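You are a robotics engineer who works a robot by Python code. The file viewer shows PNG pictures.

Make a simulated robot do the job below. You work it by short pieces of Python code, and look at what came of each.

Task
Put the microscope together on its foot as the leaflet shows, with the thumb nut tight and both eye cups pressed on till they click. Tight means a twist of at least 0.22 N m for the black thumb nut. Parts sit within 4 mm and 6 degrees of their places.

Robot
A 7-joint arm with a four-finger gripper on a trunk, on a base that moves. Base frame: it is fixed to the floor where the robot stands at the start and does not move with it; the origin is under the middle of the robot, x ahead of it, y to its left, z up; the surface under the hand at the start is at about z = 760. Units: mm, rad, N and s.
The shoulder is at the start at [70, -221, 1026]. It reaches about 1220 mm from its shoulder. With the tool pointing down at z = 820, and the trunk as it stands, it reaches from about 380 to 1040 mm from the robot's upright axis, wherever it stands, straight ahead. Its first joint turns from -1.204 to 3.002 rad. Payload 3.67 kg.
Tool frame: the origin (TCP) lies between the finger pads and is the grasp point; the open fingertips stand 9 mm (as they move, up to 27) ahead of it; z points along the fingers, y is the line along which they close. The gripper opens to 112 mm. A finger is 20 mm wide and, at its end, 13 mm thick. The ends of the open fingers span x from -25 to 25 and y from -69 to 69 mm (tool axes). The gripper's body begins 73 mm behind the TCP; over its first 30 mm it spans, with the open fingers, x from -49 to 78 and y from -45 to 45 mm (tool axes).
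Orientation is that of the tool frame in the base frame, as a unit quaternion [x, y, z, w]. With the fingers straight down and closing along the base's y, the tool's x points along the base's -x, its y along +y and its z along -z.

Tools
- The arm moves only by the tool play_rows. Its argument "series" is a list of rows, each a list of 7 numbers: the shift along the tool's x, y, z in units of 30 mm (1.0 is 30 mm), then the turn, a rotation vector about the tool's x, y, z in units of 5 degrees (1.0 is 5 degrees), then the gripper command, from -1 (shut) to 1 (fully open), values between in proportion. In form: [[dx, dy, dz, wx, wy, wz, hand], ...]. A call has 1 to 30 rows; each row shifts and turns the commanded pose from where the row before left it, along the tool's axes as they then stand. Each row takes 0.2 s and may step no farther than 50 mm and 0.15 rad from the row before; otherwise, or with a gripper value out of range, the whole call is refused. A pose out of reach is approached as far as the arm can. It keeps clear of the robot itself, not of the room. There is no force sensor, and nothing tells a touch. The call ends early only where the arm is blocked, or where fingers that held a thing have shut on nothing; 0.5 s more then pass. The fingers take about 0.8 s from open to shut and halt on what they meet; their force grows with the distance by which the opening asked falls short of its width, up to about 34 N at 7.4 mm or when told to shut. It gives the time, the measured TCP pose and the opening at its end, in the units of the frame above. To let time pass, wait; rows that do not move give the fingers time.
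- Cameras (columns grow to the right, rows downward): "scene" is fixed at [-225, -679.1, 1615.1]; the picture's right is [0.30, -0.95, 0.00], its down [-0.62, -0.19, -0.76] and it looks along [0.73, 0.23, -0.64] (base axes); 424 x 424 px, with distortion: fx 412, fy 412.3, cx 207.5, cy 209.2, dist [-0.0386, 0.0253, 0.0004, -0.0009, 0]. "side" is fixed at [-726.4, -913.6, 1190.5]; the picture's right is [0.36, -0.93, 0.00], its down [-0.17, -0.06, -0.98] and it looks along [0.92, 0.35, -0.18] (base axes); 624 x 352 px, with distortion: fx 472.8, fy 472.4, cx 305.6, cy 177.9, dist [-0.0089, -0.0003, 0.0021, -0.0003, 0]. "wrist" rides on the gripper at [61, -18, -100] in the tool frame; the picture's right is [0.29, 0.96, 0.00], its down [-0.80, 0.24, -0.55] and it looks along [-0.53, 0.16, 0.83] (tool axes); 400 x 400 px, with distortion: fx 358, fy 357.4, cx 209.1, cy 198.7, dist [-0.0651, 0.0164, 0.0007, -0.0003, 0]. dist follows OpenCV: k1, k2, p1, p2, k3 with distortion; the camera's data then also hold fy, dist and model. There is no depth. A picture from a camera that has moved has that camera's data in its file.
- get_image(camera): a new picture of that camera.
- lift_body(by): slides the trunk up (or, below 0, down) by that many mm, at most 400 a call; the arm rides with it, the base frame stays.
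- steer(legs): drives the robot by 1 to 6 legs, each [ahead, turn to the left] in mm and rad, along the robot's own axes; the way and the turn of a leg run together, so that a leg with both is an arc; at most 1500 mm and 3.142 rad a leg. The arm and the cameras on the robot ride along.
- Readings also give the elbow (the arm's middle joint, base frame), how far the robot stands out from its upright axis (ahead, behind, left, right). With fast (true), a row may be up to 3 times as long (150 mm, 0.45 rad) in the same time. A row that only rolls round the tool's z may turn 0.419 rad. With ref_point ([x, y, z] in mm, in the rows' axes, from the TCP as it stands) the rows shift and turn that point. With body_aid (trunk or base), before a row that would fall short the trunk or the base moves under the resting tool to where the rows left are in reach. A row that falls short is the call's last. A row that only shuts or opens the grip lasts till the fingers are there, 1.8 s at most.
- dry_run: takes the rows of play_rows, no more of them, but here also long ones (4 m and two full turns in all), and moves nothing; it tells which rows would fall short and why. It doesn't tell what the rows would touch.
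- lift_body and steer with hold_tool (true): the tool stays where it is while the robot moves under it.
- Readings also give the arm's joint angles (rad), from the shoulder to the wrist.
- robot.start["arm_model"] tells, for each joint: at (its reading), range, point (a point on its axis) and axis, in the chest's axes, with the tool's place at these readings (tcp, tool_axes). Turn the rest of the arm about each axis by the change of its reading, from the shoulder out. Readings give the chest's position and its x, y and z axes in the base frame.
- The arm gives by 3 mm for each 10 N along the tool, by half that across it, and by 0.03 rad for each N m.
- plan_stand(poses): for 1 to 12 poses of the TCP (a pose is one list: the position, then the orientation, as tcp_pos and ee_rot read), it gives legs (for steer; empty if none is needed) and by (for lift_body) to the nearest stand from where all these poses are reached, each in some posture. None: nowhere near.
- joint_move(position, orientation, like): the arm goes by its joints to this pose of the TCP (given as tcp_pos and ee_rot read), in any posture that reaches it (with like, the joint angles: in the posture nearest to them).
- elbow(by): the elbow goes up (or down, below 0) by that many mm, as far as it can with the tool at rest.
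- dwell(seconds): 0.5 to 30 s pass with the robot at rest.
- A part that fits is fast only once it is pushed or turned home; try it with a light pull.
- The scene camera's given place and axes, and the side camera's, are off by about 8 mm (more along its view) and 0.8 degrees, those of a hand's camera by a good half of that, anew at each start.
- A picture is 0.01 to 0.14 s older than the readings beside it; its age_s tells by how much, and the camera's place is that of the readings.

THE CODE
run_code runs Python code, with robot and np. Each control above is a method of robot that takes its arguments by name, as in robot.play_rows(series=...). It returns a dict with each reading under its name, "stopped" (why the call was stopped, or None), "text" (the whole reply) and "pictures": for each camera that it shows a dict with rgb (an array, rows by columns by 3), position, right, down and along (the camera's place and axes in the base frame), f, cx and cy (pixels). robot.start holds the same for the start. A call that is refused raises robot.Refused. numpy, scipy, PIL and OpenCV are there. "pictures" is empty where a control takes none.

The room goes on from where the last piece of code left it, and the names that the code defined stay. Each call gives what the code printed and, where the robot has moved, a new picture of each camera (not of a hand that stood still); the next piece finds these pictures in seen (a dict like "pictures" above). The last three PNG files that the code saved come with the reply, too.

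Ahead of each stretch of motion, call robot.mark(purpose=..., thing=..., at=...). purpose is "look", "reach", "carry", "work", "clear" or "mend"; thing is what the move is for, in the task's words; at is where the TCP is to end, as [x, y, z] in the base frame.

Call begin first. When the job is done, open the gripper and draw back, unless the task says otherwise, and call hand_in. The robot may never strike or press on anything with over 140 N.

Request:
begin()

```text
The code runs in /workdir/runs/start0.
t: 0.0
tcp_pos: [426.4, -596.2, 1135.1]
ee_rot: [0.0, 1.0, 0.0, 0.001]
finger_gap: 111.9
joint angles: [2.96, -0.059, -0.939, 1.97, 0.202, -1.119, -1.018]
elbow: [184.2, -219.2, 1532.7]
trunk travel left (down, up): [-474.0, 366.0]
robot x, y, heading: [-2.4, -0.6, 0.001]
stands out: [490.0, 280.0, 300.0, 675.0]
chest position: [0.5, -0.2, 1025.5]
chest axes: [[1.0, 0.0, -0.0001], [0.0, 1.0, 0.0004], [0.0001, -0.0004, 1.0]]
at 0 s; pictures: scene, wrist, side
```

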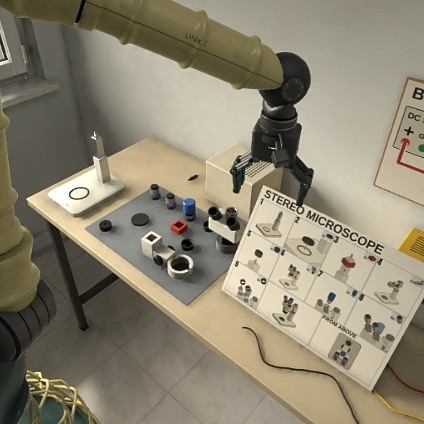

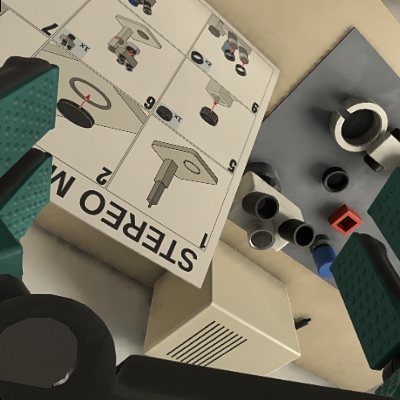

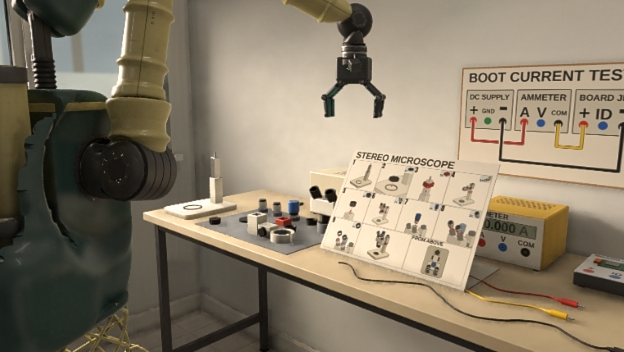

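```python
from PIL import Image
import cv2, os
print(robot.start.keys())
print(robot.start['text'])
print(robot.start['arm_model'])
P=robot.start['pictures']
for k,v in P.items():
    print(k,{a:(b if a!='rgb' else b.shape) for a,b in v.items()})
def crop(img,box,s,name):
    x0,y0,x1,y1=box
    c=img[y0:y1,x0:x1]
    c=cv2.resize(c,None,fx=s,fy=s,interpolation=cv2.INTER_CUBIC)
    Image.fromarray(np.clip(c,0,255).astype(np.uint8)).save(name)
crop(P['scene']['rgb'],(215,175,424,400),5,'a.png')
crop(P['scene']['rgb'],(35,120,255,310),5,'b.png')
crop(P['side']['rgb'],(315,140,505,300),6,'c.png')
```

```text
dict_keys(['stopped', 'text', 't', 'tcp_pos', 'ee_rot', 'finger_gap', 'joint angles', 'elbow', 'trunk travel left (down, up)', 'robot x, y, heading', 'stands out', 'chest position', 'chest axes', 'pictures', 'arm_model'])
t: 0.0
tcp_pos: [426.4, -596.2, 1135.1]
ee_rot: [0.0, 1.0, 0.0, 0.001]
finger_gap: 111.9
joint angles: [2.96, -0.059, -0.939, 1.97, 0.202, -1.119, -1.018]
elbow: [184.2, -219.2, 1532.7]
trunk travel left (down, up): [-474.0, 366.0]
robot x, y, heading: [-2.4, -0.6, 0.001]
stands out: [490.0, 280.0, 300.0, 675.0]
chest position: [0.5, -0.2, 1025.5]
chest axes: [[1.0, 0.0, -0.0001], [0.0, 1.0, 0.0004], [0.0001, -0.0004, 1.0]]
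{'at': [2.96008, -0.06004, -0.93951, 1.97083, 0.20316, -1.11841, -1.01788], 'range': [[-1.15192, 2.96706], [-0.40143, 2.56563], [-2.56563, 2.56563], [0.03491, 2.51327], [-2.86234, 2.86234], [-2.00713, 2.00713], [-3.00197, 3.00197]], 'point': [[69.9, -135.7, 0.1], [69.9, -221.1, 0.2], [98.0, -211.6, 153.3], [185.1, -219.1, 508.6], [272.2, -346.1, 473.8], [426.4, -596.1, 331.4], [426.5, -596.1, 276.4]], 'axis': [[0.0, -1.0, 0.0004], [0.9836, -0.0001, -0.1805], [0.1802, 0.0604, 0.9818], [0.7876, 0.5891, -0.1808], [0.4726, -0.7657, -0.4362], [-0.8512, -0.5249, -0.0008], [0.0012, -0.0004, -1.0]], 'slides': [False, False, False, False, False, False, False], 'tcp': [426.7, -596.2, 109.9], 'tool_axes': [[-1.0, 0.0003, -0.0012], [0.0003, 1.0, -0.0004], [0.0012, -0.0004, -1.0]]}
scene {'position': array([-225. , -679.1, 1615.1]), 'right': array([ 0.2965, -0.955 ,  0.    ]), 'down': array([-0.6159, -0.1912, -0.7643]), 'along': array([ 0.7299,  0.2266, -0.6449]), 'f': 412.0, 'cx': 207.5, 'cy': 209.2, 'fy': 412.3, 'dist': array([-0.0386,  0.0253,  0.0004, -0.0009,  0.    ]), 'model': 'radial', 'age_s': 0.093, 'rgb': (424, 424, 3)}
wrist {'position': array([ 367.3, -615.5, 1234.7]), 'right': array([-0.2891,  0.9573, -0.0017]), 'down': array([0.7971, 0.2416, 0.5533]), 'along': array([ 0.5301,  0.1586, -0.833 ]), 'f': 358.0, 'cx': 209.1, 'cy': 198.7, 'fy': 357.4, 'dist': array([-0.0651,  0.0164,  0.0007, -0.0003,  0.    ]), 'model': 'radial', 'age_s': 0.015, 'rgb': (400, 400, 3)}
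side {'position': array([-726.4, -913.6, 1190.5]), 'right': array([ 0.3591, -0.9333,  0.    ]), 'down': array([-0.1669, -0.0642, -0.9839]), 'along': array([ 0.9183,  0.3533, -0.1788]), 'f': 472.8, 'cx': 305.6, 'cy': 177.9, 'fy': 472.4, 'dist': array([-0.0089, -0.0003,  0.0021, -0.0003,  0.    ]), 'model': 'radial', 'age_s': 0.054, 'rgb': (352, 624, 3)}
at 0 s; pictures: a.png, b.png, c.png
```

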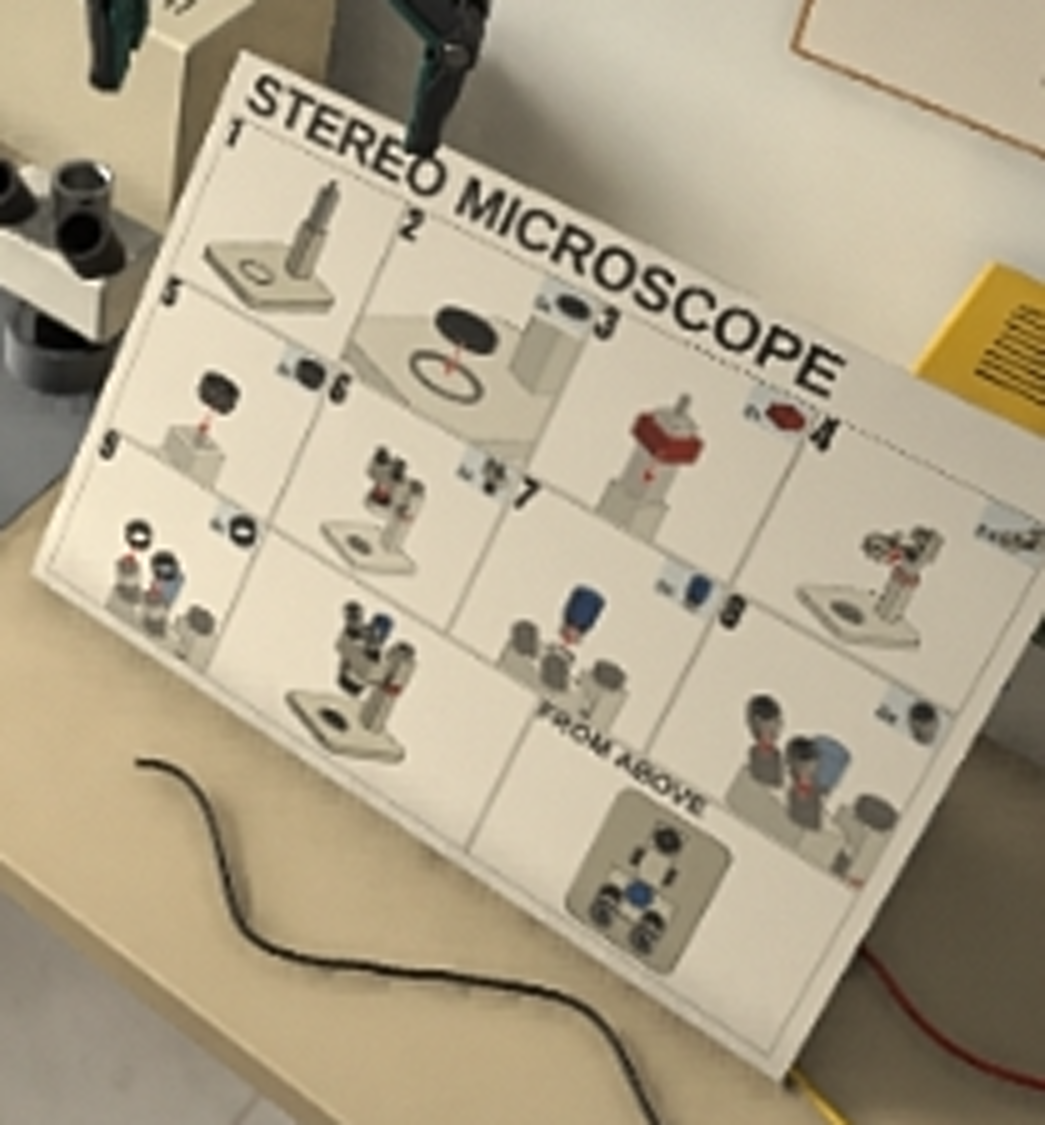

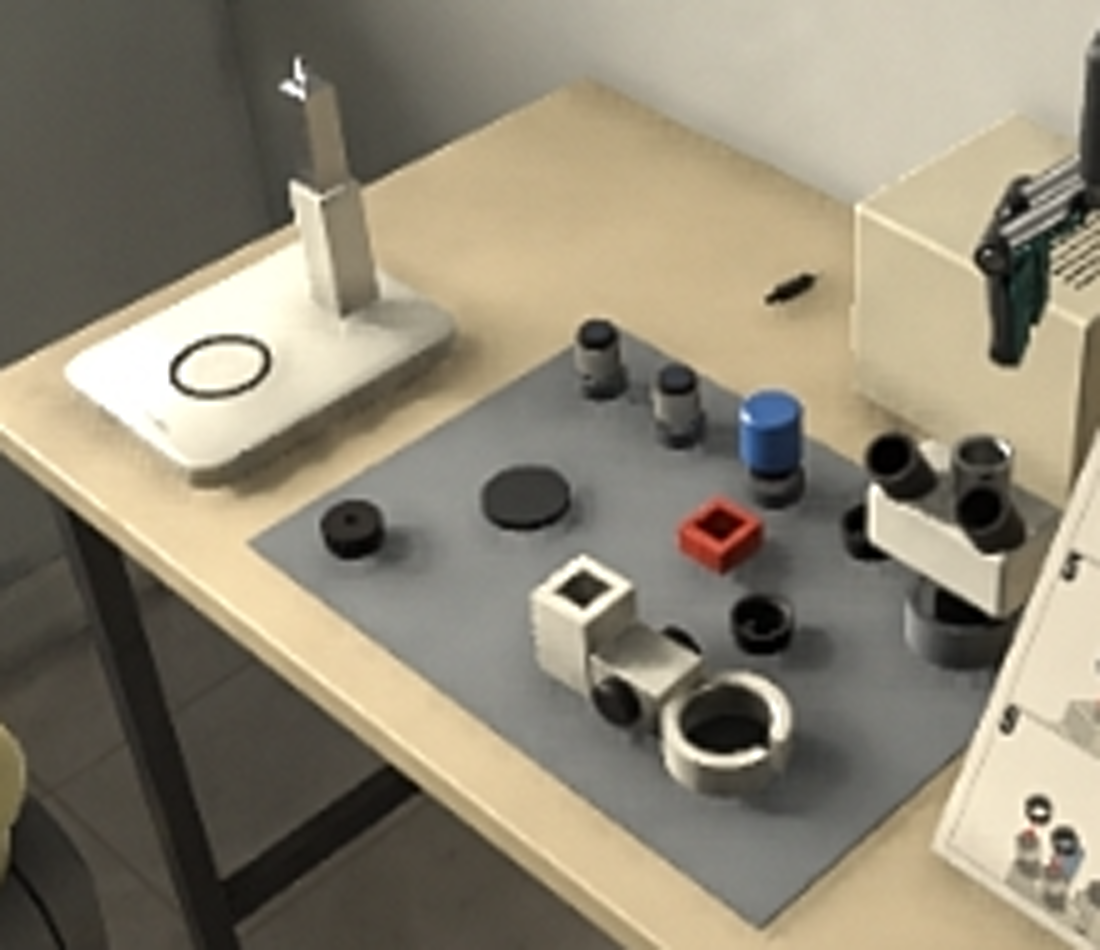

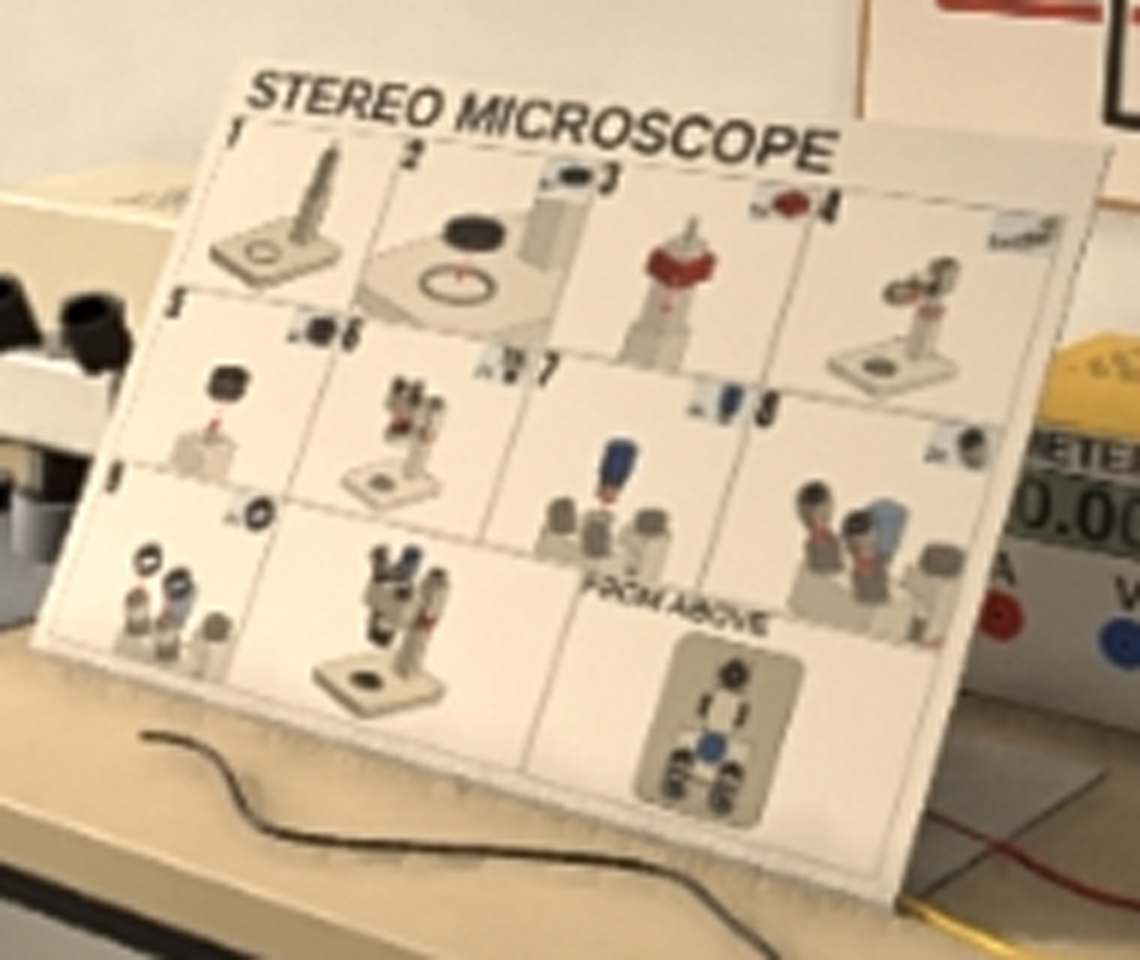

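```python
def avg(cam,n=6):
    ims=[robot.get_image(camera=cam)['pictures'][cam] for _ in range(n)]
    p=dict(ims[-1]); p['rgb']=np.mean([i['rgb'].astype(np.float32) for i in ims],0)
    return p
S0=avg('scene',10);W0=avg('wrist',10);D0=avg('side',10)
r=robot.get_image(camera='wrist'); print(r['text'])
crop(W0['rgb'][::-1,::-1],(110,110,400,400),4,'a.png')
crop(W0['rgb'],(220,80,400,340),5,'b.png')
crop(D0['rgb'],(150,140,350,270),6,'c.png')
```

```text
taken
at 0 s; pictures: a.png, b.png, c.png
```

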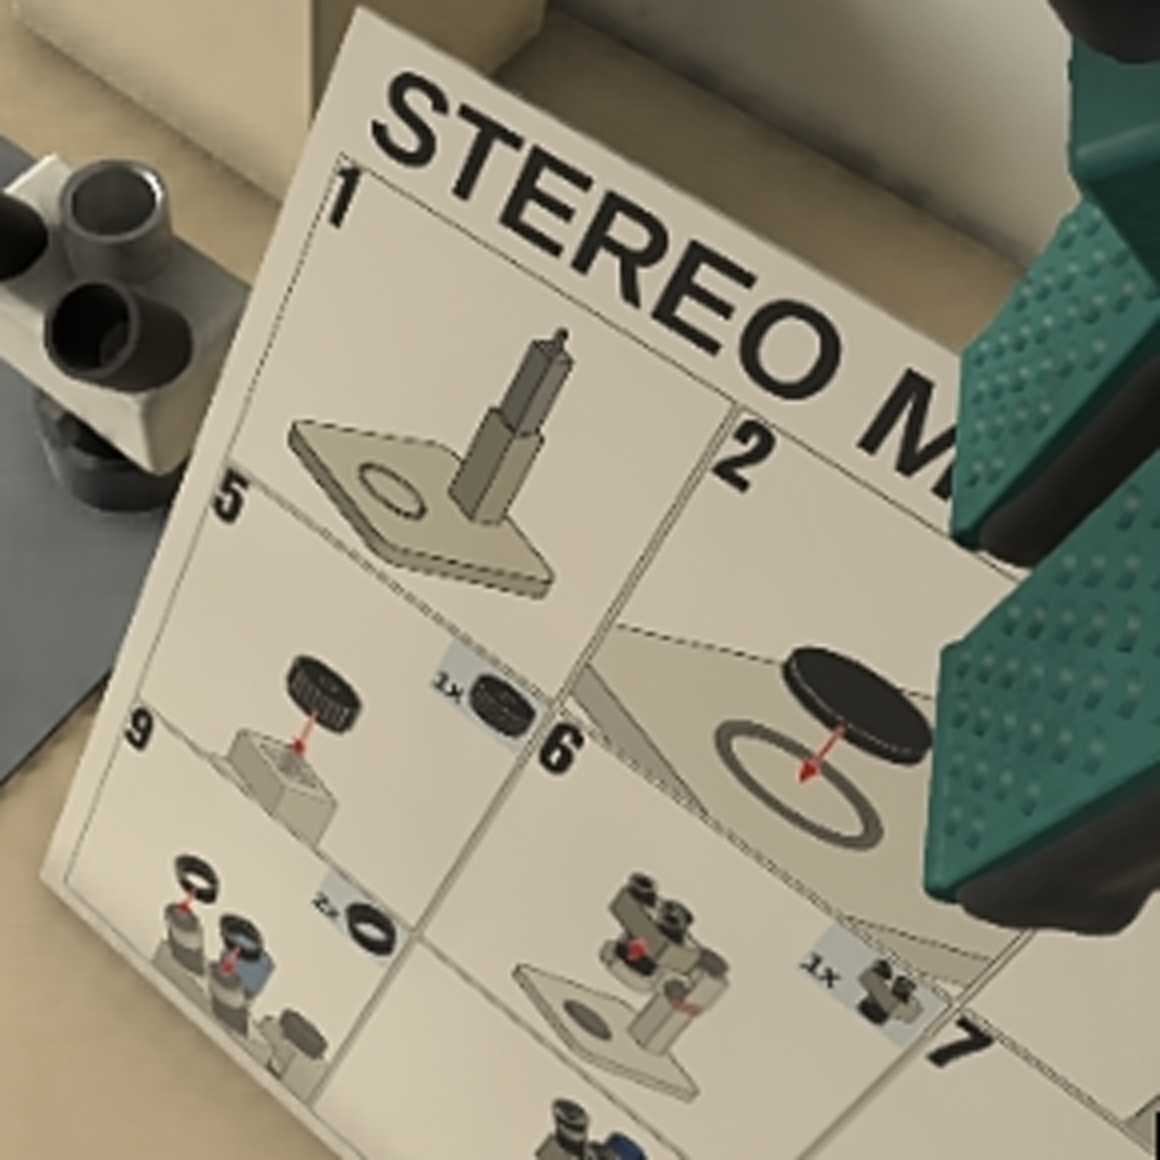

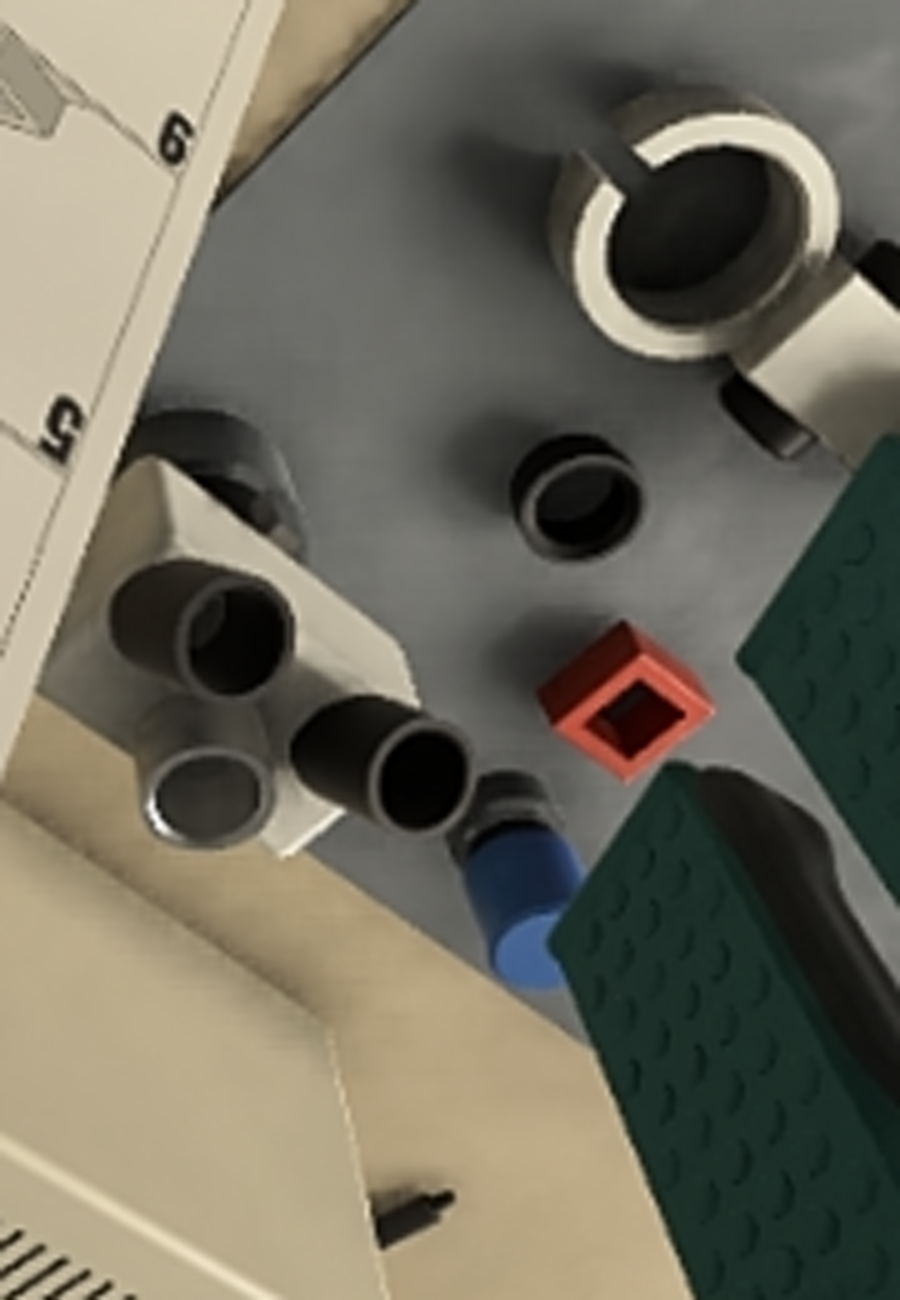

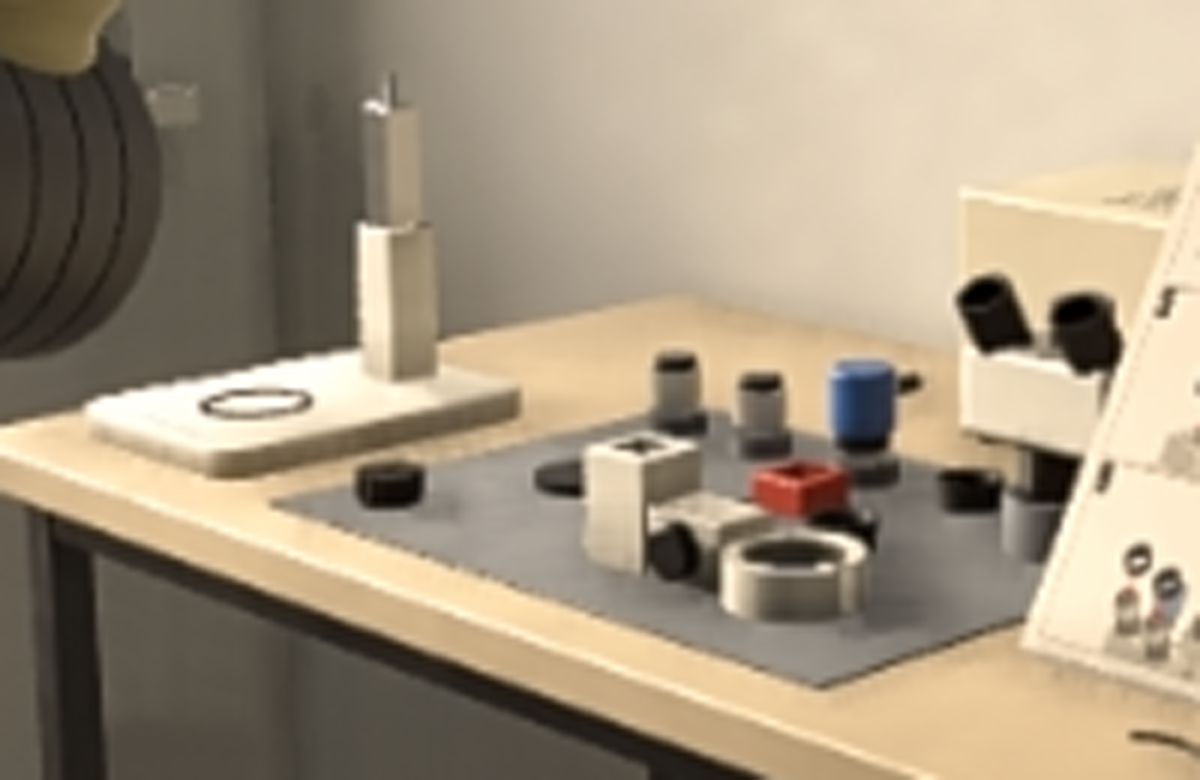

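```python
from scipy.spatial.transform import Rotation as Rot
from scipy.optimize import least_squares
np.set_printoptions(precision=2,suppress=True,linewidth=160)
def KR(p):
    K=np.array([[p['f'],0,p['cx']],[0,p['fy'],p['cy']],[0,0,1.]])
    R=np.array([p['right'],p['down'],p['along']],float)
    u,s,vt=np.linalg.svd(R); R=u@vt
    return K,R
def proj(p,X):
    K,R=KR(p); X=np.atleast_2d(np.array(X,float))
    Xc=(X-p['position'])@R.T
    x=Xc[:,0]/Xc[:,2];y=Xc[:,1]/Xc[:,2];k1,k2,p1,p2,k3=p['dist']
    r2=x*x+y*y;f=1+k1*r2+k2*r2**2+k3*r2**3
    xd=x*f+2*p1*x*y+p2*(r2+2*x*x);yd=y*f+p1*(r2+2*y*y)+2*p2*x*y
    return np.c_[K[0,0]*xd+K[0,2],K[1,1]*yd+K[1,2]]
def ray(p,uv):
    K,R=KR(p)
    n=cv2.undistortPointsIter(np.array([[uv]],float),K,np.array(p['dist'],float),None,None,(3,50,1e-9))[0,0]
    d=R.T@np.array([n[0],n[1],1.]);return np.array(p['position'],float),d/np.linalg.norm(d)
def onz(p,uv,z):
    o,d=ray(p,uv);return o+d*(z-o[2])/d[2]
def tri(obs):
    A=np.zeros((3,3));b=np.zeros(3)
    for p,uv in obs:
        o,d=ray(p,uv);M=np.eye(3)-np.outer(d,d);A+=M;b+=M@o
    X=np.linalg.solve(A,b)
    f=lambda X:np.concatenate([proj(p,X)[0]-uv for p,uv in obs])
    r=least_squares(f,X);return r.x,r.fun
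def un(box,s,uv): return np.array([box[0]+(uv[0]+.5)/s-.5,box[1]+(uv[1]+.5)/s-.5])
sb=lambda *uv:un((35,120),5,uv); sa=lambda *uv:un((215,175),5,uv)
db=lambda *uv:un((150,140),6,uv); da=lambda *uv:un((315,140),6,uv)
wb=lambda *uv:un((220,80),5,uv); wa=lambda *uv:399-un((110,110),4,uv)
pts={
'mat near':[(S0,sb(762,926)),(D0,db(820,686)),(W0,np.array([355,25.5]))],
'mat left':[(S0,sb(248,543)),(D0,db(270,499))],
'stud':[(S0,sb(299,60)),(D0,db(390,74))],
'ring':[(S0,sb(221,367)),(D0,db(256,403))],
'leafTL':[(S0,sa(243,50)),(D0,da(243,58)),(W0,wa(358,6))],
'leafBL':[(S0,sa(32,570)),(D0,da(30,642)),(W0,wa(40,876))],
'leafBR':[(S0,sa(783,1082)),(D0,da(893,912))],
'blue top':[(S0,sb(771,410)),(D0,db(863,367)),(W0,wb(538,950))],
'red top':[(S0,sb(721,521)),(D0,db(802,471)),(W0,wb(634,715))],
'carr ring':[(S0,sb(728,717)),(D0,db(795,548)),(W0,wb(705,236))],
'carr sq':[(S0,sb(584,587)),(D0,db(641,445))],
'nut':[(S0,sb(352,519)),(D0,db(390,470))],
'ep1':[(S0,sb(597,331)),(D0,db(676,357))],
'ep2':[(S0,sb(676,378)),(D0,db(761,378))],
'box':[(S0,sb(857,207)),(D0,db(962,190)),(W0,np.array([300.5,358]))],
'tablefar':[(S0,sb(586,78)),(D0,db(678,292))],
'phototube':[(S0,sb(982,457)),(W0,wb(208,795))],
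'tubeL':[(S0,sb(892,457)),(W0,wb(422,775)),(D0,db(984,294))],
'tubeR':[(S0,sb(983,508)),(W0,wb(235,636)),(D0,db(1080,313))],
}
for k,o in pts.items(): print(k,*tri(o))
for k,uv,z in [('plate',sb(526,494),767),('cup1',sb(762,615),775),('cup2',sb(870,522),775),('foot c1',sb(66,372),778),('foot c2',sb(200,468),778),('foot c3',sb(458,318),778)]: print(k,onz(S0,uv,z))
```

```text
mat near [ 371.98 -432.97  766.73] [-2.51 -3.   -1.08  0.43 -1.7  -1.23]
mat left [532.65 -49.07 771.72] [-1.69  0.08  1.84  0.23]
stud [749.06  -1.61 975.89] [-2.11  0.1   2.48  0.25]
ring [664.14  46.28 786.31] [-2.1   0.09  2.31  0.3 ]
leafTL [ 586.31 -559.1  1026.85] [-3.81 -5.52 -0.65  0.6  -1.51 -1.73]
leafBL [ 448.83 -500.37  768.41] [-2.41 -3.81 -0.77  1.33 -1.51 -1.37]
leafBR [ 263.87 -886.51  777.73] [ 0.64 -0.11 -0.63  0.19]
blue top [ 693.   -327.07  833.72] [-2.34 -4.08  0.85  0.11 -0.83 -1.97]
red top [ 627.79 -315.5   791.36] [-2.76 -2.99  0.06 -0.44 -1.46 -1.64]
carr ring [ 479.18 -376.08  793.96] [-2.55 -3.43 -0.26  0.36 -1.38 -1.49]
carr sq [ 501.42 -289.1   832.57] [-1.49  0.12  1.64  0.02]
nut [ 554.92 -110.7   788.5 ] [-1.6   0.09  1.75  0.16]
ep1 [ 731.9  -196.71  820.8 ] [-1.71  0.14  1.89  0.01]
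ep2 [ 702.02 -263.57  820.59] [-1.46  0.13  1.6  -0.03]
box [ 792.84 -347.48  926.07] [-3.37 -5.21  0.63 -1.89 -1.44 -2.98]
tablefar [1089.79  -27.11  778.86] [-2.47  0.2   2.7   0.01]
phototube [ 627.87 -470.83  883.69] [-4.02 -4.   -1.86 -1.78]
tubeL [ 593.08 -431.39  902.62] [-3.28 -4.28 -1.53 -1.84 -0.14 -0.11]
tubeR [ 570.43 -488.38  899.8 ] [-3.31 -4.28 -1.68 -1.66 -0.63  0.5 ]
plate [ 630.1  -193.05  767.  ]
cup1 [ 565.7  -371.69  775.  ]
cup2 [ 660.41 -407.71  775.  ]
foot c1 [640.34 143.   778.  ]
foot c2 [580.95   5.82 778.  ]
foot c3 [771.51 -79.49 778.  ]
at 0 s; pictures: none, as the robot has not moved
```

```python
def gam(img,g=0.6): return 255*(np.clip(img,0,255)/255.)**g
crop(gam(W0['rgb']),(0,0,400,400),3,'a.png')
crop(gam(D0['rgb']),(305,0,405,130),9,'b.png')
crop(gam(S0['rgb']),(220,80,330,215),8,'c.png')
```

```text
at 0 s; pictures: a.png, b.png, c.png
```

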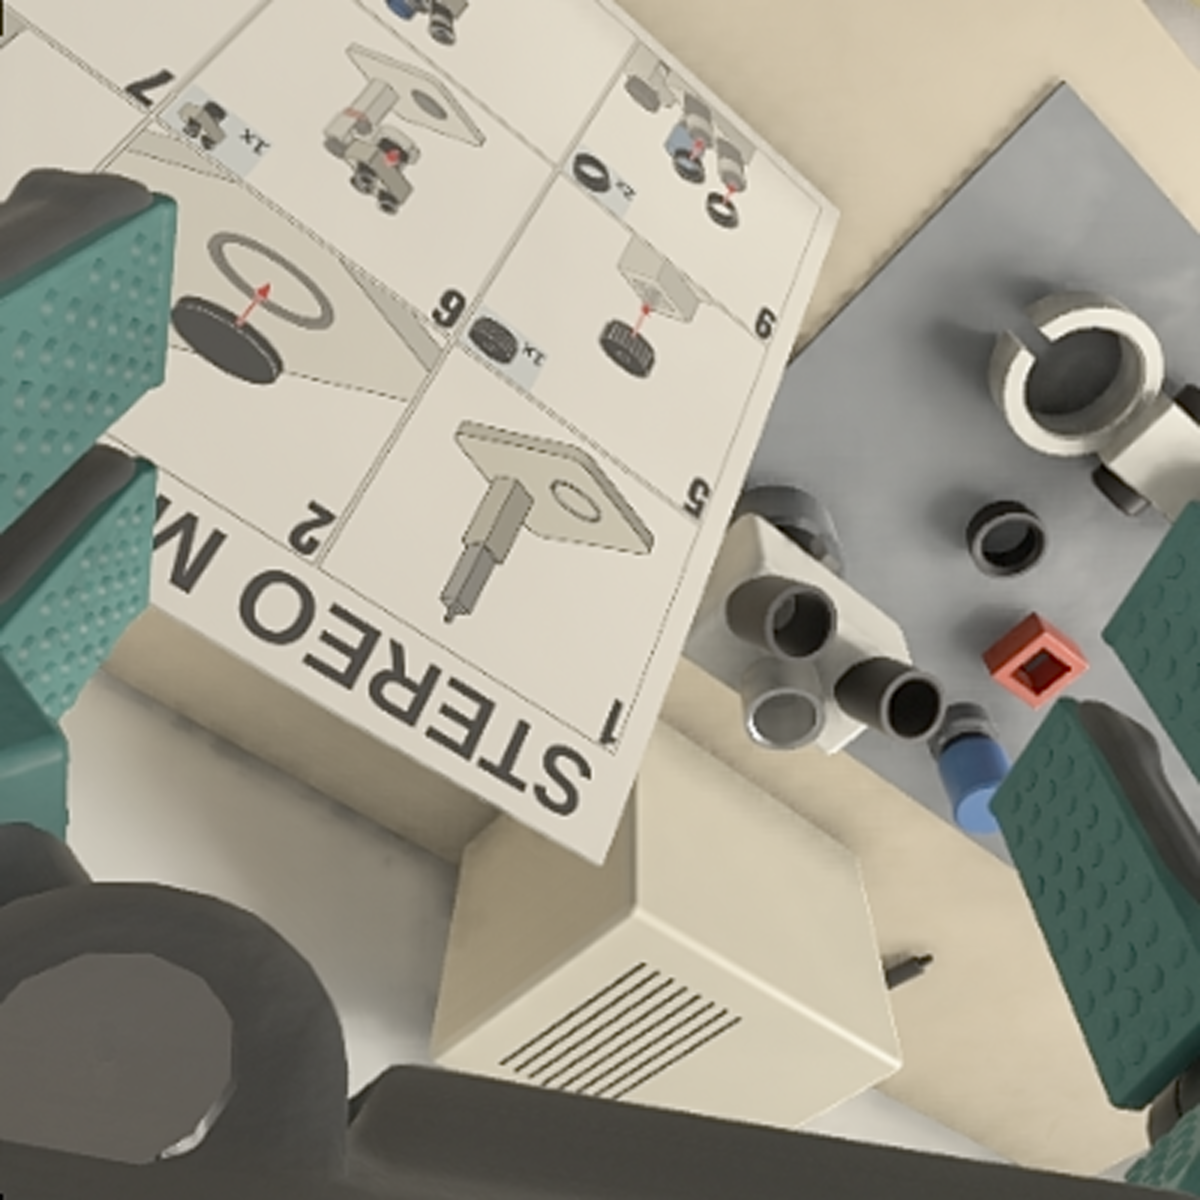

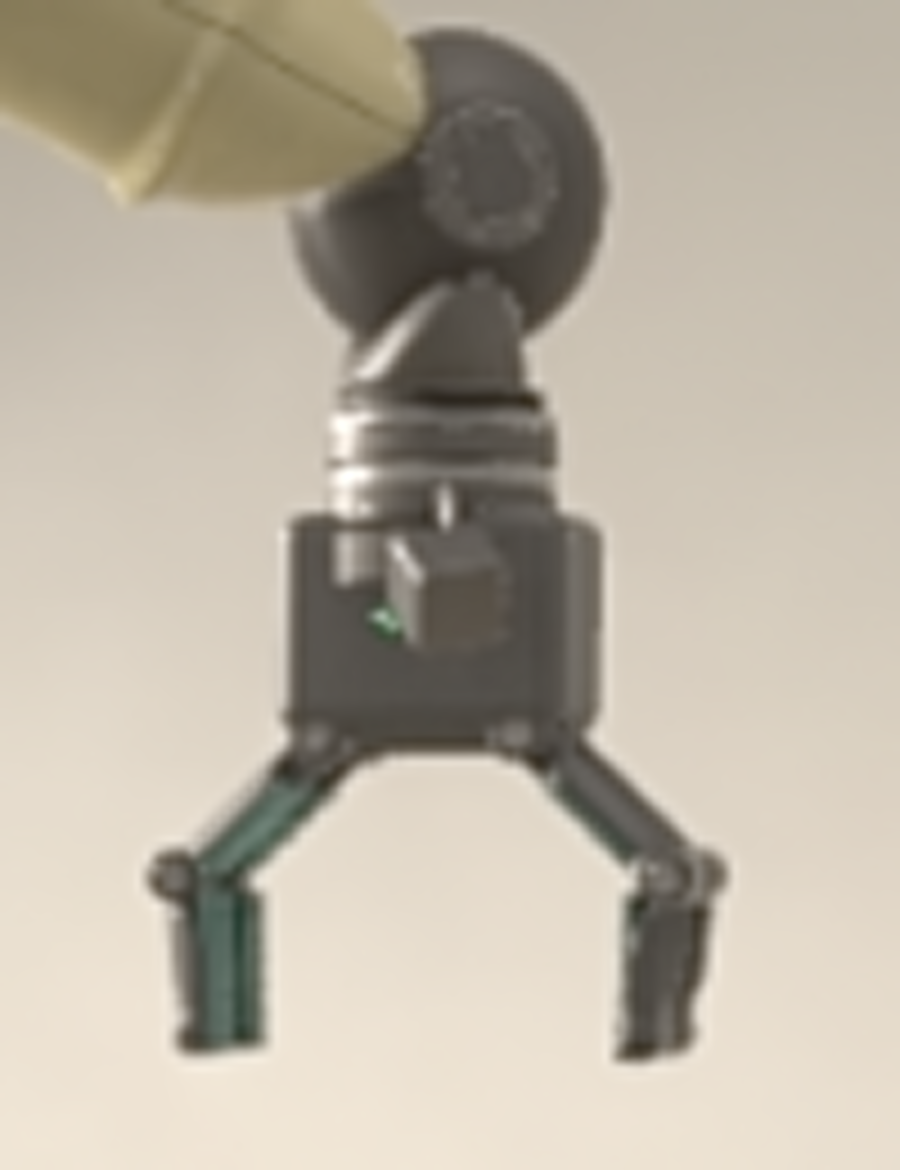

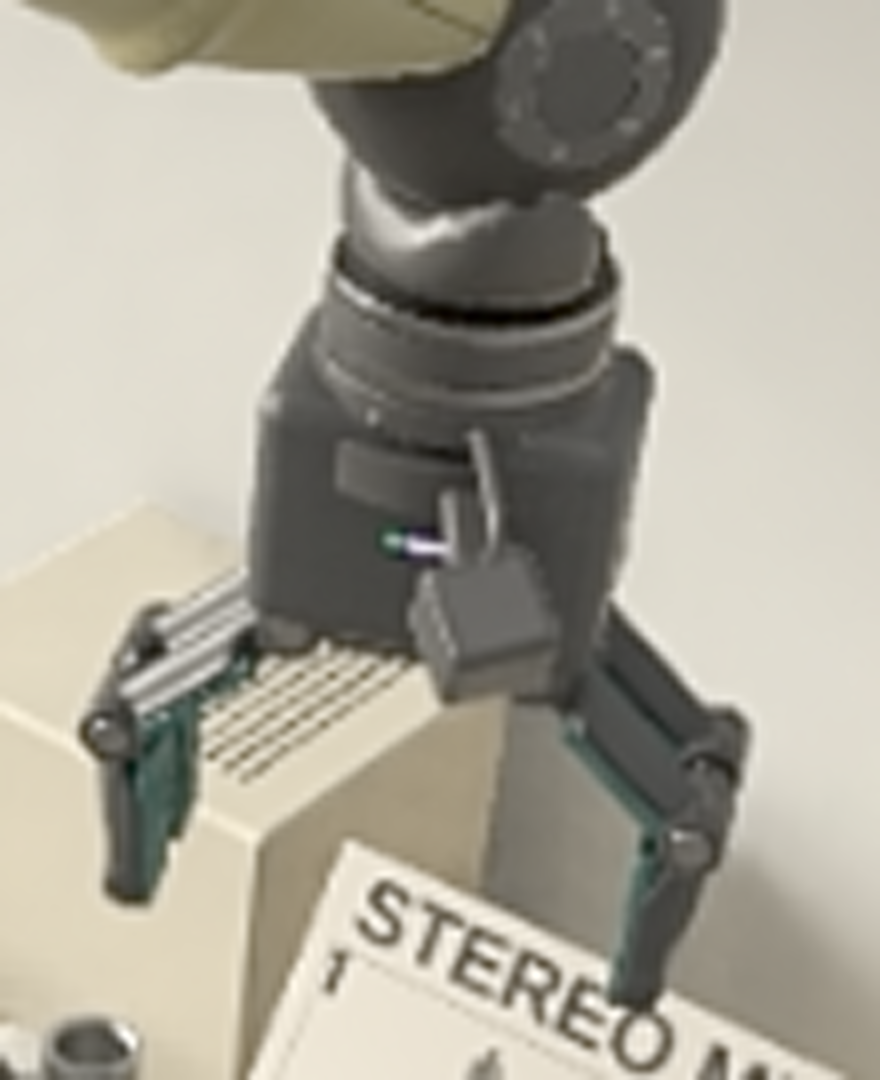

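```python
def pose(r): return np.array(r['tcp_pos'],float),Rot.from_quat(r['ee_rot']).as_matrix()
p0,R0=pose(robot.start)
print(robot.start['tcp_pos'],list(robot.start['ee_rot']))
K,Rc=KR(W0)
print('cam in tool',R0.T@(W0['position']-p0)); print(np.round(Rc@R0,4).tolist())
for i in range(3):
    w=robot.get_image(camera='wrist'); print(w.keys(), w['pictures']['wrist']['position'],list(w['pictures']['wrist']['along']))
camT=dict(W0); camT['position']=R0.T@(W0['position']-p0); camT['right'],camT['down'],camT['along']=Rc@R0
fc=np.array([(176,198),(163,385),(157,463),(150,605),(1190,503),(1103,636),(1067,698),(990,805)]); fc=(fc+.5)/3-.5
def FX(a,b,z,g=55.95): return np.array([[x,y,z] for y in(-g,g) for x in (a,b,-b,-a)])
print(proj(camT,FX(25,5,9))-fc)
def pert(c,d):
    c=dict(c);K,R=KR(c);R=R@Rot.from_rotvec(d[3:6]).as_matrix().T
    c['position']=np.array(c['position'])+d[:3];c['right'],c['down'],c['along']=R;return c
f=lambda x:np.r_[(proj(pert(camT,x),FX(x[6],x[7],9))-fc).ravel(),x[:3]/3,x[3:6]/0.006]
r=least_squares(f,np.r_[np.zeros(6),25,5]);print(r.x[:3],np.degrees(r.x[3:6]),r.x[6:],r.fun)
```

```text
[426.4, -596.2, 1135.1] [0.0, 1.0, 0.0, 0.001]
cam in tool [ 58.9  -19.3  -99.72]
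[[0.2891, 0.9573, 0.0011], [-0.7982, 0.2417, -0.5517], [-0.5284, 0.1586, 0.834]]
dict_keys(['stopped', 'text', 'taken', 'pictures']) [ 367.3 -615.5 1234.7] [np.float64(0.5301), np.float64(0.1586), np.float64(-0.833)]
dict_keys(['stopped', 'text', 'taken', 'pictures']) [ 367.3 -615.5 1234.7] [np.float64(0.5301), np.float64(0.1586), np.float64(-0.833)]
dict_keys(['stopped', 'text', 'taken', 'pictures']) [ 367.3 -615.5 1234.7] [np.float64(0.5301), np.float64(0.1586), np.float64(-0.833)]
[[ -1.88  -9.06]
 [ -2.13  -9.38]
 [ -1.97  -8.22]
 [ -2.6   -7.68]
 [ -5.29 -11.49]
 [ -5.57  -9.61]
 [ -6.75  -9.7 ]
 [ -4.86  -8.55]]
[ 1.18 -1.63  3.15] [ 0.2   0.06 -0.11] [24.55  4.81] [ 0.52  0.82 -0.03 -0.22  0.06 -0.05 -0.81 -0.04  0.85 -0.63  0.    0.42 -1.1  -0.53  0.29 -0.01  0.39 -0.54  1.05  0.57  0.17 -0.31]
at 0 s; pictures: none, as the robot has not moved
```

```python
from scipy.spatial.transform import Slerp
from scipy.interpolate import PchipInterpolator, CubicSpline
def Rz(d): return Rot.from_euler('z',d,degrees=True).as_matrix()
RD=np.diag([-1.,1,-1])
def ori(psi,tilt=0,roll=0):
    # tool -x along heading psi; tilt>0: fingers lean forward (toward heading)
    return Rz(psi)@Rot.from_euler('y',-tilt,degrees=True).as_matrix()@RD@Rz(roll)
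class St: pass
C=St(); C.p=np.array([426.8,-596.2,1135.1]); C.R=R0.copy(); C.g=112.
def gcmd(g): return float(np.clip(g/56.-1,-1,1))
def mkrows(poses,p=None,R=None):
    p=C.p if p is None else p; R=C.R if R is None else R; rows=[]
    for q,Q,g in poses:
        d=R.T@(q-p)/30; w=np.degrees(Rot.from_matrix(R.T@Q).as_rotvec())/5
        rows.append([*map(float,d),*map(float,w),gcmd(g)]); p,R=q,Q
    return rows
def path(wps,v=40.,w=0.13,ease=True):
    # wps: list of (p,R,g); None keeps the earlier value. smooth path, no overshoot
    Ps=[C.p];Rs=[C.R];Gs=[C.g]
    for wp in wps:
        wp=list(wp)+[None]*(3-len(wp))
        Ps.append(Ps[-1] if wp[0] is None else np.array(wp[0],float));Rs.append(Rs[-1] if wp[1] is None else wp[1]);Gs.append(Gs[-1] if wp[2] is None else wp[2])
    T=[0]
    for i in range(1,len(Ps)):
        T.append(T[-1]+max(np.linalg.norm(Ps[i]-Ps[i-1])/v,Rot.from_matrix(Rs[i-1].T@Rs[i]).magnitude()/w,1e-3))
    fp=PchipInterpolator(T,np.array(Ps));fr=Slerp(T,Rot.from_matrix(np.array(Rs)))
    if ease and T[-1]>2:
        n=int(np.ceil(T[-1]+1.3)); s=np.ones(n); s[0]=.5; s[-1]=.4; s[-2]=.8
    else:
        n=int(np.ceil(T[-1]-1e-6)); s=np.ones(max(n,1))
    ts=np.minimum(np.cumsum(s)/s.sum()*T[-1],T[-1])
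    return [(fp(t),fr(t).as_matrix(),float(np.interp(t,T,Gs))) for t in ts]
LOG=[]
def play(poses,quiet=False,**kw):
    for i in range(0,len(poses),30):
        ch=poses[i:i+30]
        r=robot.play_rows(series=mkrows(ch),**kw)
        C.p,C.R,C.g=np.array(ch[-1][0]),ch[-1][1],ch[-1][2]
        C.r=r; p,R=pose(r); LOG.append((C.p.copy(),C.R.copy(),C.g,{k:v for k,v in r.items() if k!='pictures'}))
        if not quiet or r['stopped']:
            print('t',r['t'],'tcp',p,'err',p-C.p,'rot err(deg,base)',np.degrees(Rot.from_matrix(R@C.R.T).as_rotvec()),'gap',r['finger_gap'],'q',r['joint angles'])
        if r['stopped']: print('STOPPED',r['text']); break
    return r
SH={}
def shot(name,n=5):
    w=avg('wrist',n); w['cmd']=(C.p.copy(),C.R.copy()); w['r']={k:v for k,v in C.r.items() if k!='pictures'}; SH[name]=w
    p,R=pose(C.r); print(name,'cam in tool(read)',R.T@(w['position']-p),'(cmd)',C.R.T@(w['position']-C.p)); return w
W0['cmd']=(C.p.copy(),C.R.copy()); W0['r']={k:v for k,v in robot.start.items() if k!='pictures'}; SH['w0']=W0
allp=path([([440,-400,1090],ori(-10)),([540,-230,1000],ori(-20)),([630,-193,870],ori(-29)),([630,-193,800],)])
print(len(allp)); print(robot.dry_run(series=mkrows(allp))['text'])
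robot.mark(purpose='reach',thing='stage plate',at=[630,-193,790])
r=play(path([([440,-400,1090],ori(-10))]))
print(r['text'],r['pictures'].keys())
w=shot('w1'); crop(gam(w['rgb'],.7),(0,0,400,400),3,'a.png')
```

```text
18
would fall short: row 4, 5, 6, 7, 8, 9, 10, 11 (row 4: the arm would meet the robot's body; short by 38.0 mm and 0.035 rad; another posture of the arm reaches the last pose; with body_aid the robot looks for a place from which the rows are in reach)
t 1.4 tcp [ 434.1 -493.6 1112.3] err [ -5.9 -93.6  22.3] rot err(deg,base) [0.   0.   4.61] gap 111.9 q [2.908, -0.276, -0.913, 2.133, 0.396, -1.114, -0.984]
t: 1.4
tcp_pos: [434.1, -493.6, 1112.3]
ee_rot: [0.047, 0.999, 0.0, 0.0]
finger_gap: 111.9
joint angles: [2.908, -0.276, -0.913, 2.133, 0.396, -1.114, -0.984]
elbow: [210.0, -108.4, 1510.8]
out of reach, approached as far as the arm can: row 4 (row 4: the arm would meet the robot's body; short by 17.0 mm and 0.017 rad)
joints allow a turn about the tool's z of: [0.0, -2.094]
trunk travel left (down, up): [-474.0, 366.0]
robot x, y, heading: [-2.4, -0.6, 0.001]
stands out: [496.0, 280.0, 300.0, 573.0]
chest position: [0.4, 0.2, 1025.4]
chest axes: [[1.0, 0.0, 0.0], [0.0, 1.0, 0.0], [0.0, 0.0, 1.0]] dict_keys([])
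w1 cam in tool(read) [ 61.79 -17.88 -97.2 ] (cmd) [  49.71 -115.99 -119.5 ]
at 1 s; pictures: scene, wrist, side, a.png
```

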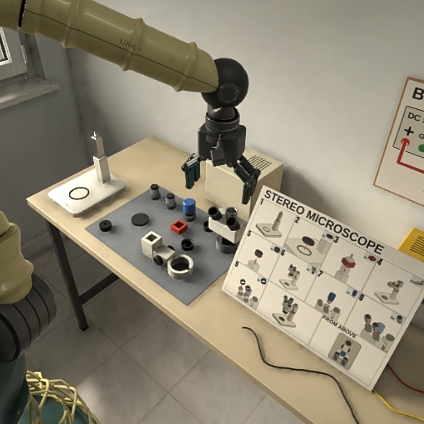

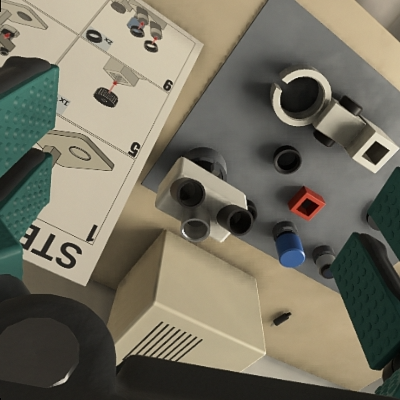

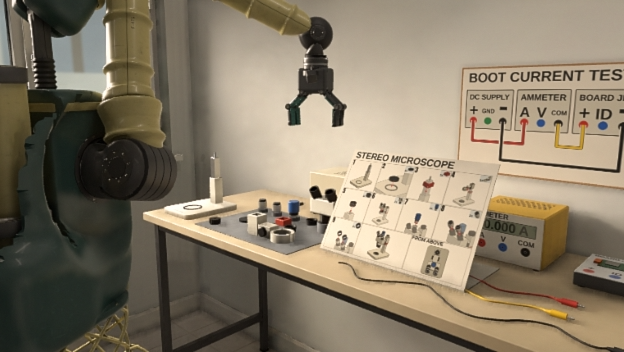

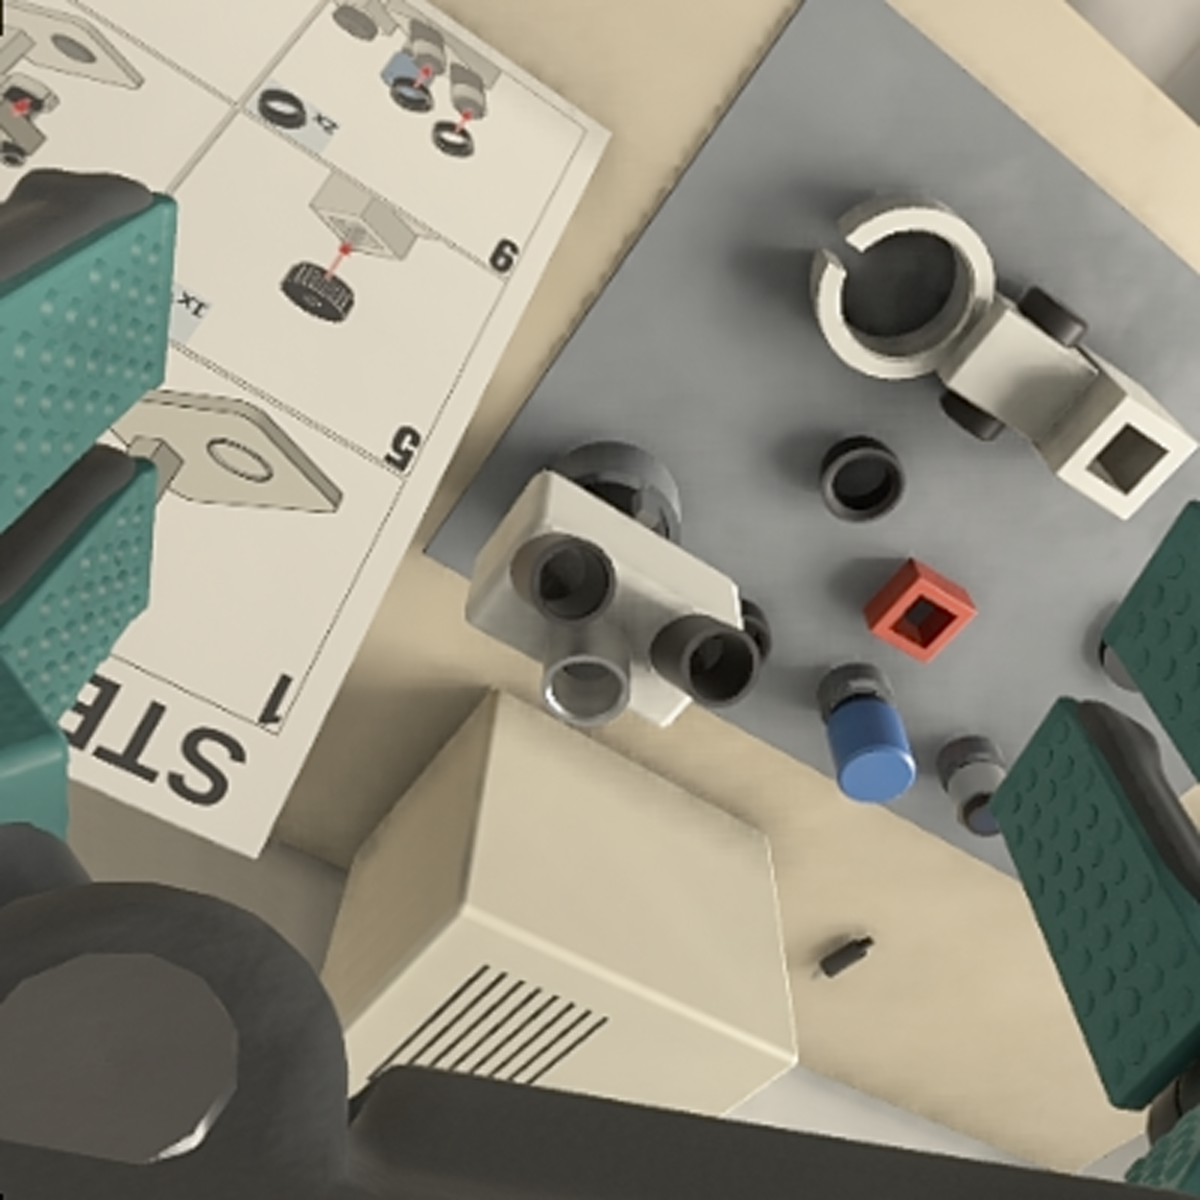

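```python
AM=robot.start['arm_model']
def FK(q,r=None):
    T=np.eye(4)
    for i in range(7):
        a=np.array(AM['axis'][i]);a/=np.linalg.norm(a);pt=np.array(AM['point'][i])
        R=Rot.from_rotvec(a*(q[i]-AM['at'][i])).as_matrix();M=np.eye(4);M[:3,:3]=R;M[:3,3]=pt-R@pt;T=T@M
    p=T[:3,:3]@AM['tcp']+T[:3,3];R=T[:3,:3]@np.array(AM['tool_axes']).T
    if r is not None:
        A=np.array(r['chest axes']).T;p=A@p+r['chest position'];R=A@R
    return p,R
for r_ in (robot.start,C.r): print(FK(r_['joint angles'],r_)[0],r_['tcp_pos'])
C.p,C.R=pose(C.r); SH['w1']['cmd']=(C.p.copy(),C.R.copy()); LOG[-1]=(C.p.copy(),C.R.copy())+LOG[-1][2:]
def dry(wps):
    return robot.dry_run(series=mkrows([(np.array(w[0],float),w[1],C.g) for w in wps]))['text']
_play=play
def play(poses,force=False,**kw):
    t=robot.dry_run(series=mkrows(poses[:30]))['text']
    if 'short' in t and 'no row' not in t and not force: raise Exception('dry: '+t)
    r=_play(poses,**kw)
    if 'out of reach' in r['text']: print(r['text'])
    return r
print(dry([([520,-380,1040],ori(-15)),([580,-250,960],ori(-22)),([630,-193,870],ori(-29)),([630,-193,790],ori(-29))]))
print(dry([([480,-380,1000],ori(-15)),([540,-250,960],ori(-22)),([630,-193,870],ori(-29)),([630,-193,790],ori(-29))]))
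o=ori(-29)
seq=[([520,-380,1040],ori(-15)),([630,-193,870],o),([630,-193,790],o),([664,46,850],o),([664,46,800],o),([628,-315,850],o),([628,-315,790],o),([749,-2,1030],o),([749,-2,920],o),([495,-310,900],ori(75)),([495,-310,820],ori(75)),([749,-2,1080],o)]
print(dry(seq))
seq=[([520,-380,1040],ori(-15)),([630,-193,870],o),([555,-110,790],o),([749,-2,1030],o),([620,-470,1000],o),([620,-470,880],o),([620,-470,1000],o),([664,46,1130],o),([664,46,1030],o),([732,-197,830],o),([600,60,1130],ori(-29,28)),([620,50,1080],ori(-29,28))]
print(dry(seq))
```

```text
[ 427.33 -596.69 1135.03] [426.4, -596.2, 1135.1]
[ 434.17 -492.19 1111.94] [434.1, -493.6, 1112.3]
would fall short: row 1, 2, 3 (row 1: the arm would meet the robot's body; short by 130.0 mm and 0.14 rad; another posture of the arm reaches the last pose; with body_aid the robot looks for a place from which the rows are in reach)
would fall short: row 1, 2, 3 (row 1: the arm would meet the robot's body; short by 144.0 mm and 0.14 rad; another posture of the arm reaches the last pose; with body_aid the robot looks for a place from which the rows are in reach)
would fall short: row 1, 4 (row 1: the arm would meet the robot's body; short by 130.0 mm and 0.14 rad; another posture of the arm reaches the last pose; with body_aid the robot looks for a place from which the rows are in reach)
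would fall short: row 1 (row 1: the arm would meet the robot's body; short by 130.0 mm and 0.14 rad; another posture of the arm reaches the last pose; with body_aid the robot looks for a place from which the rows are in reach)
at 1 s; pictures: scene, wrist, side
```

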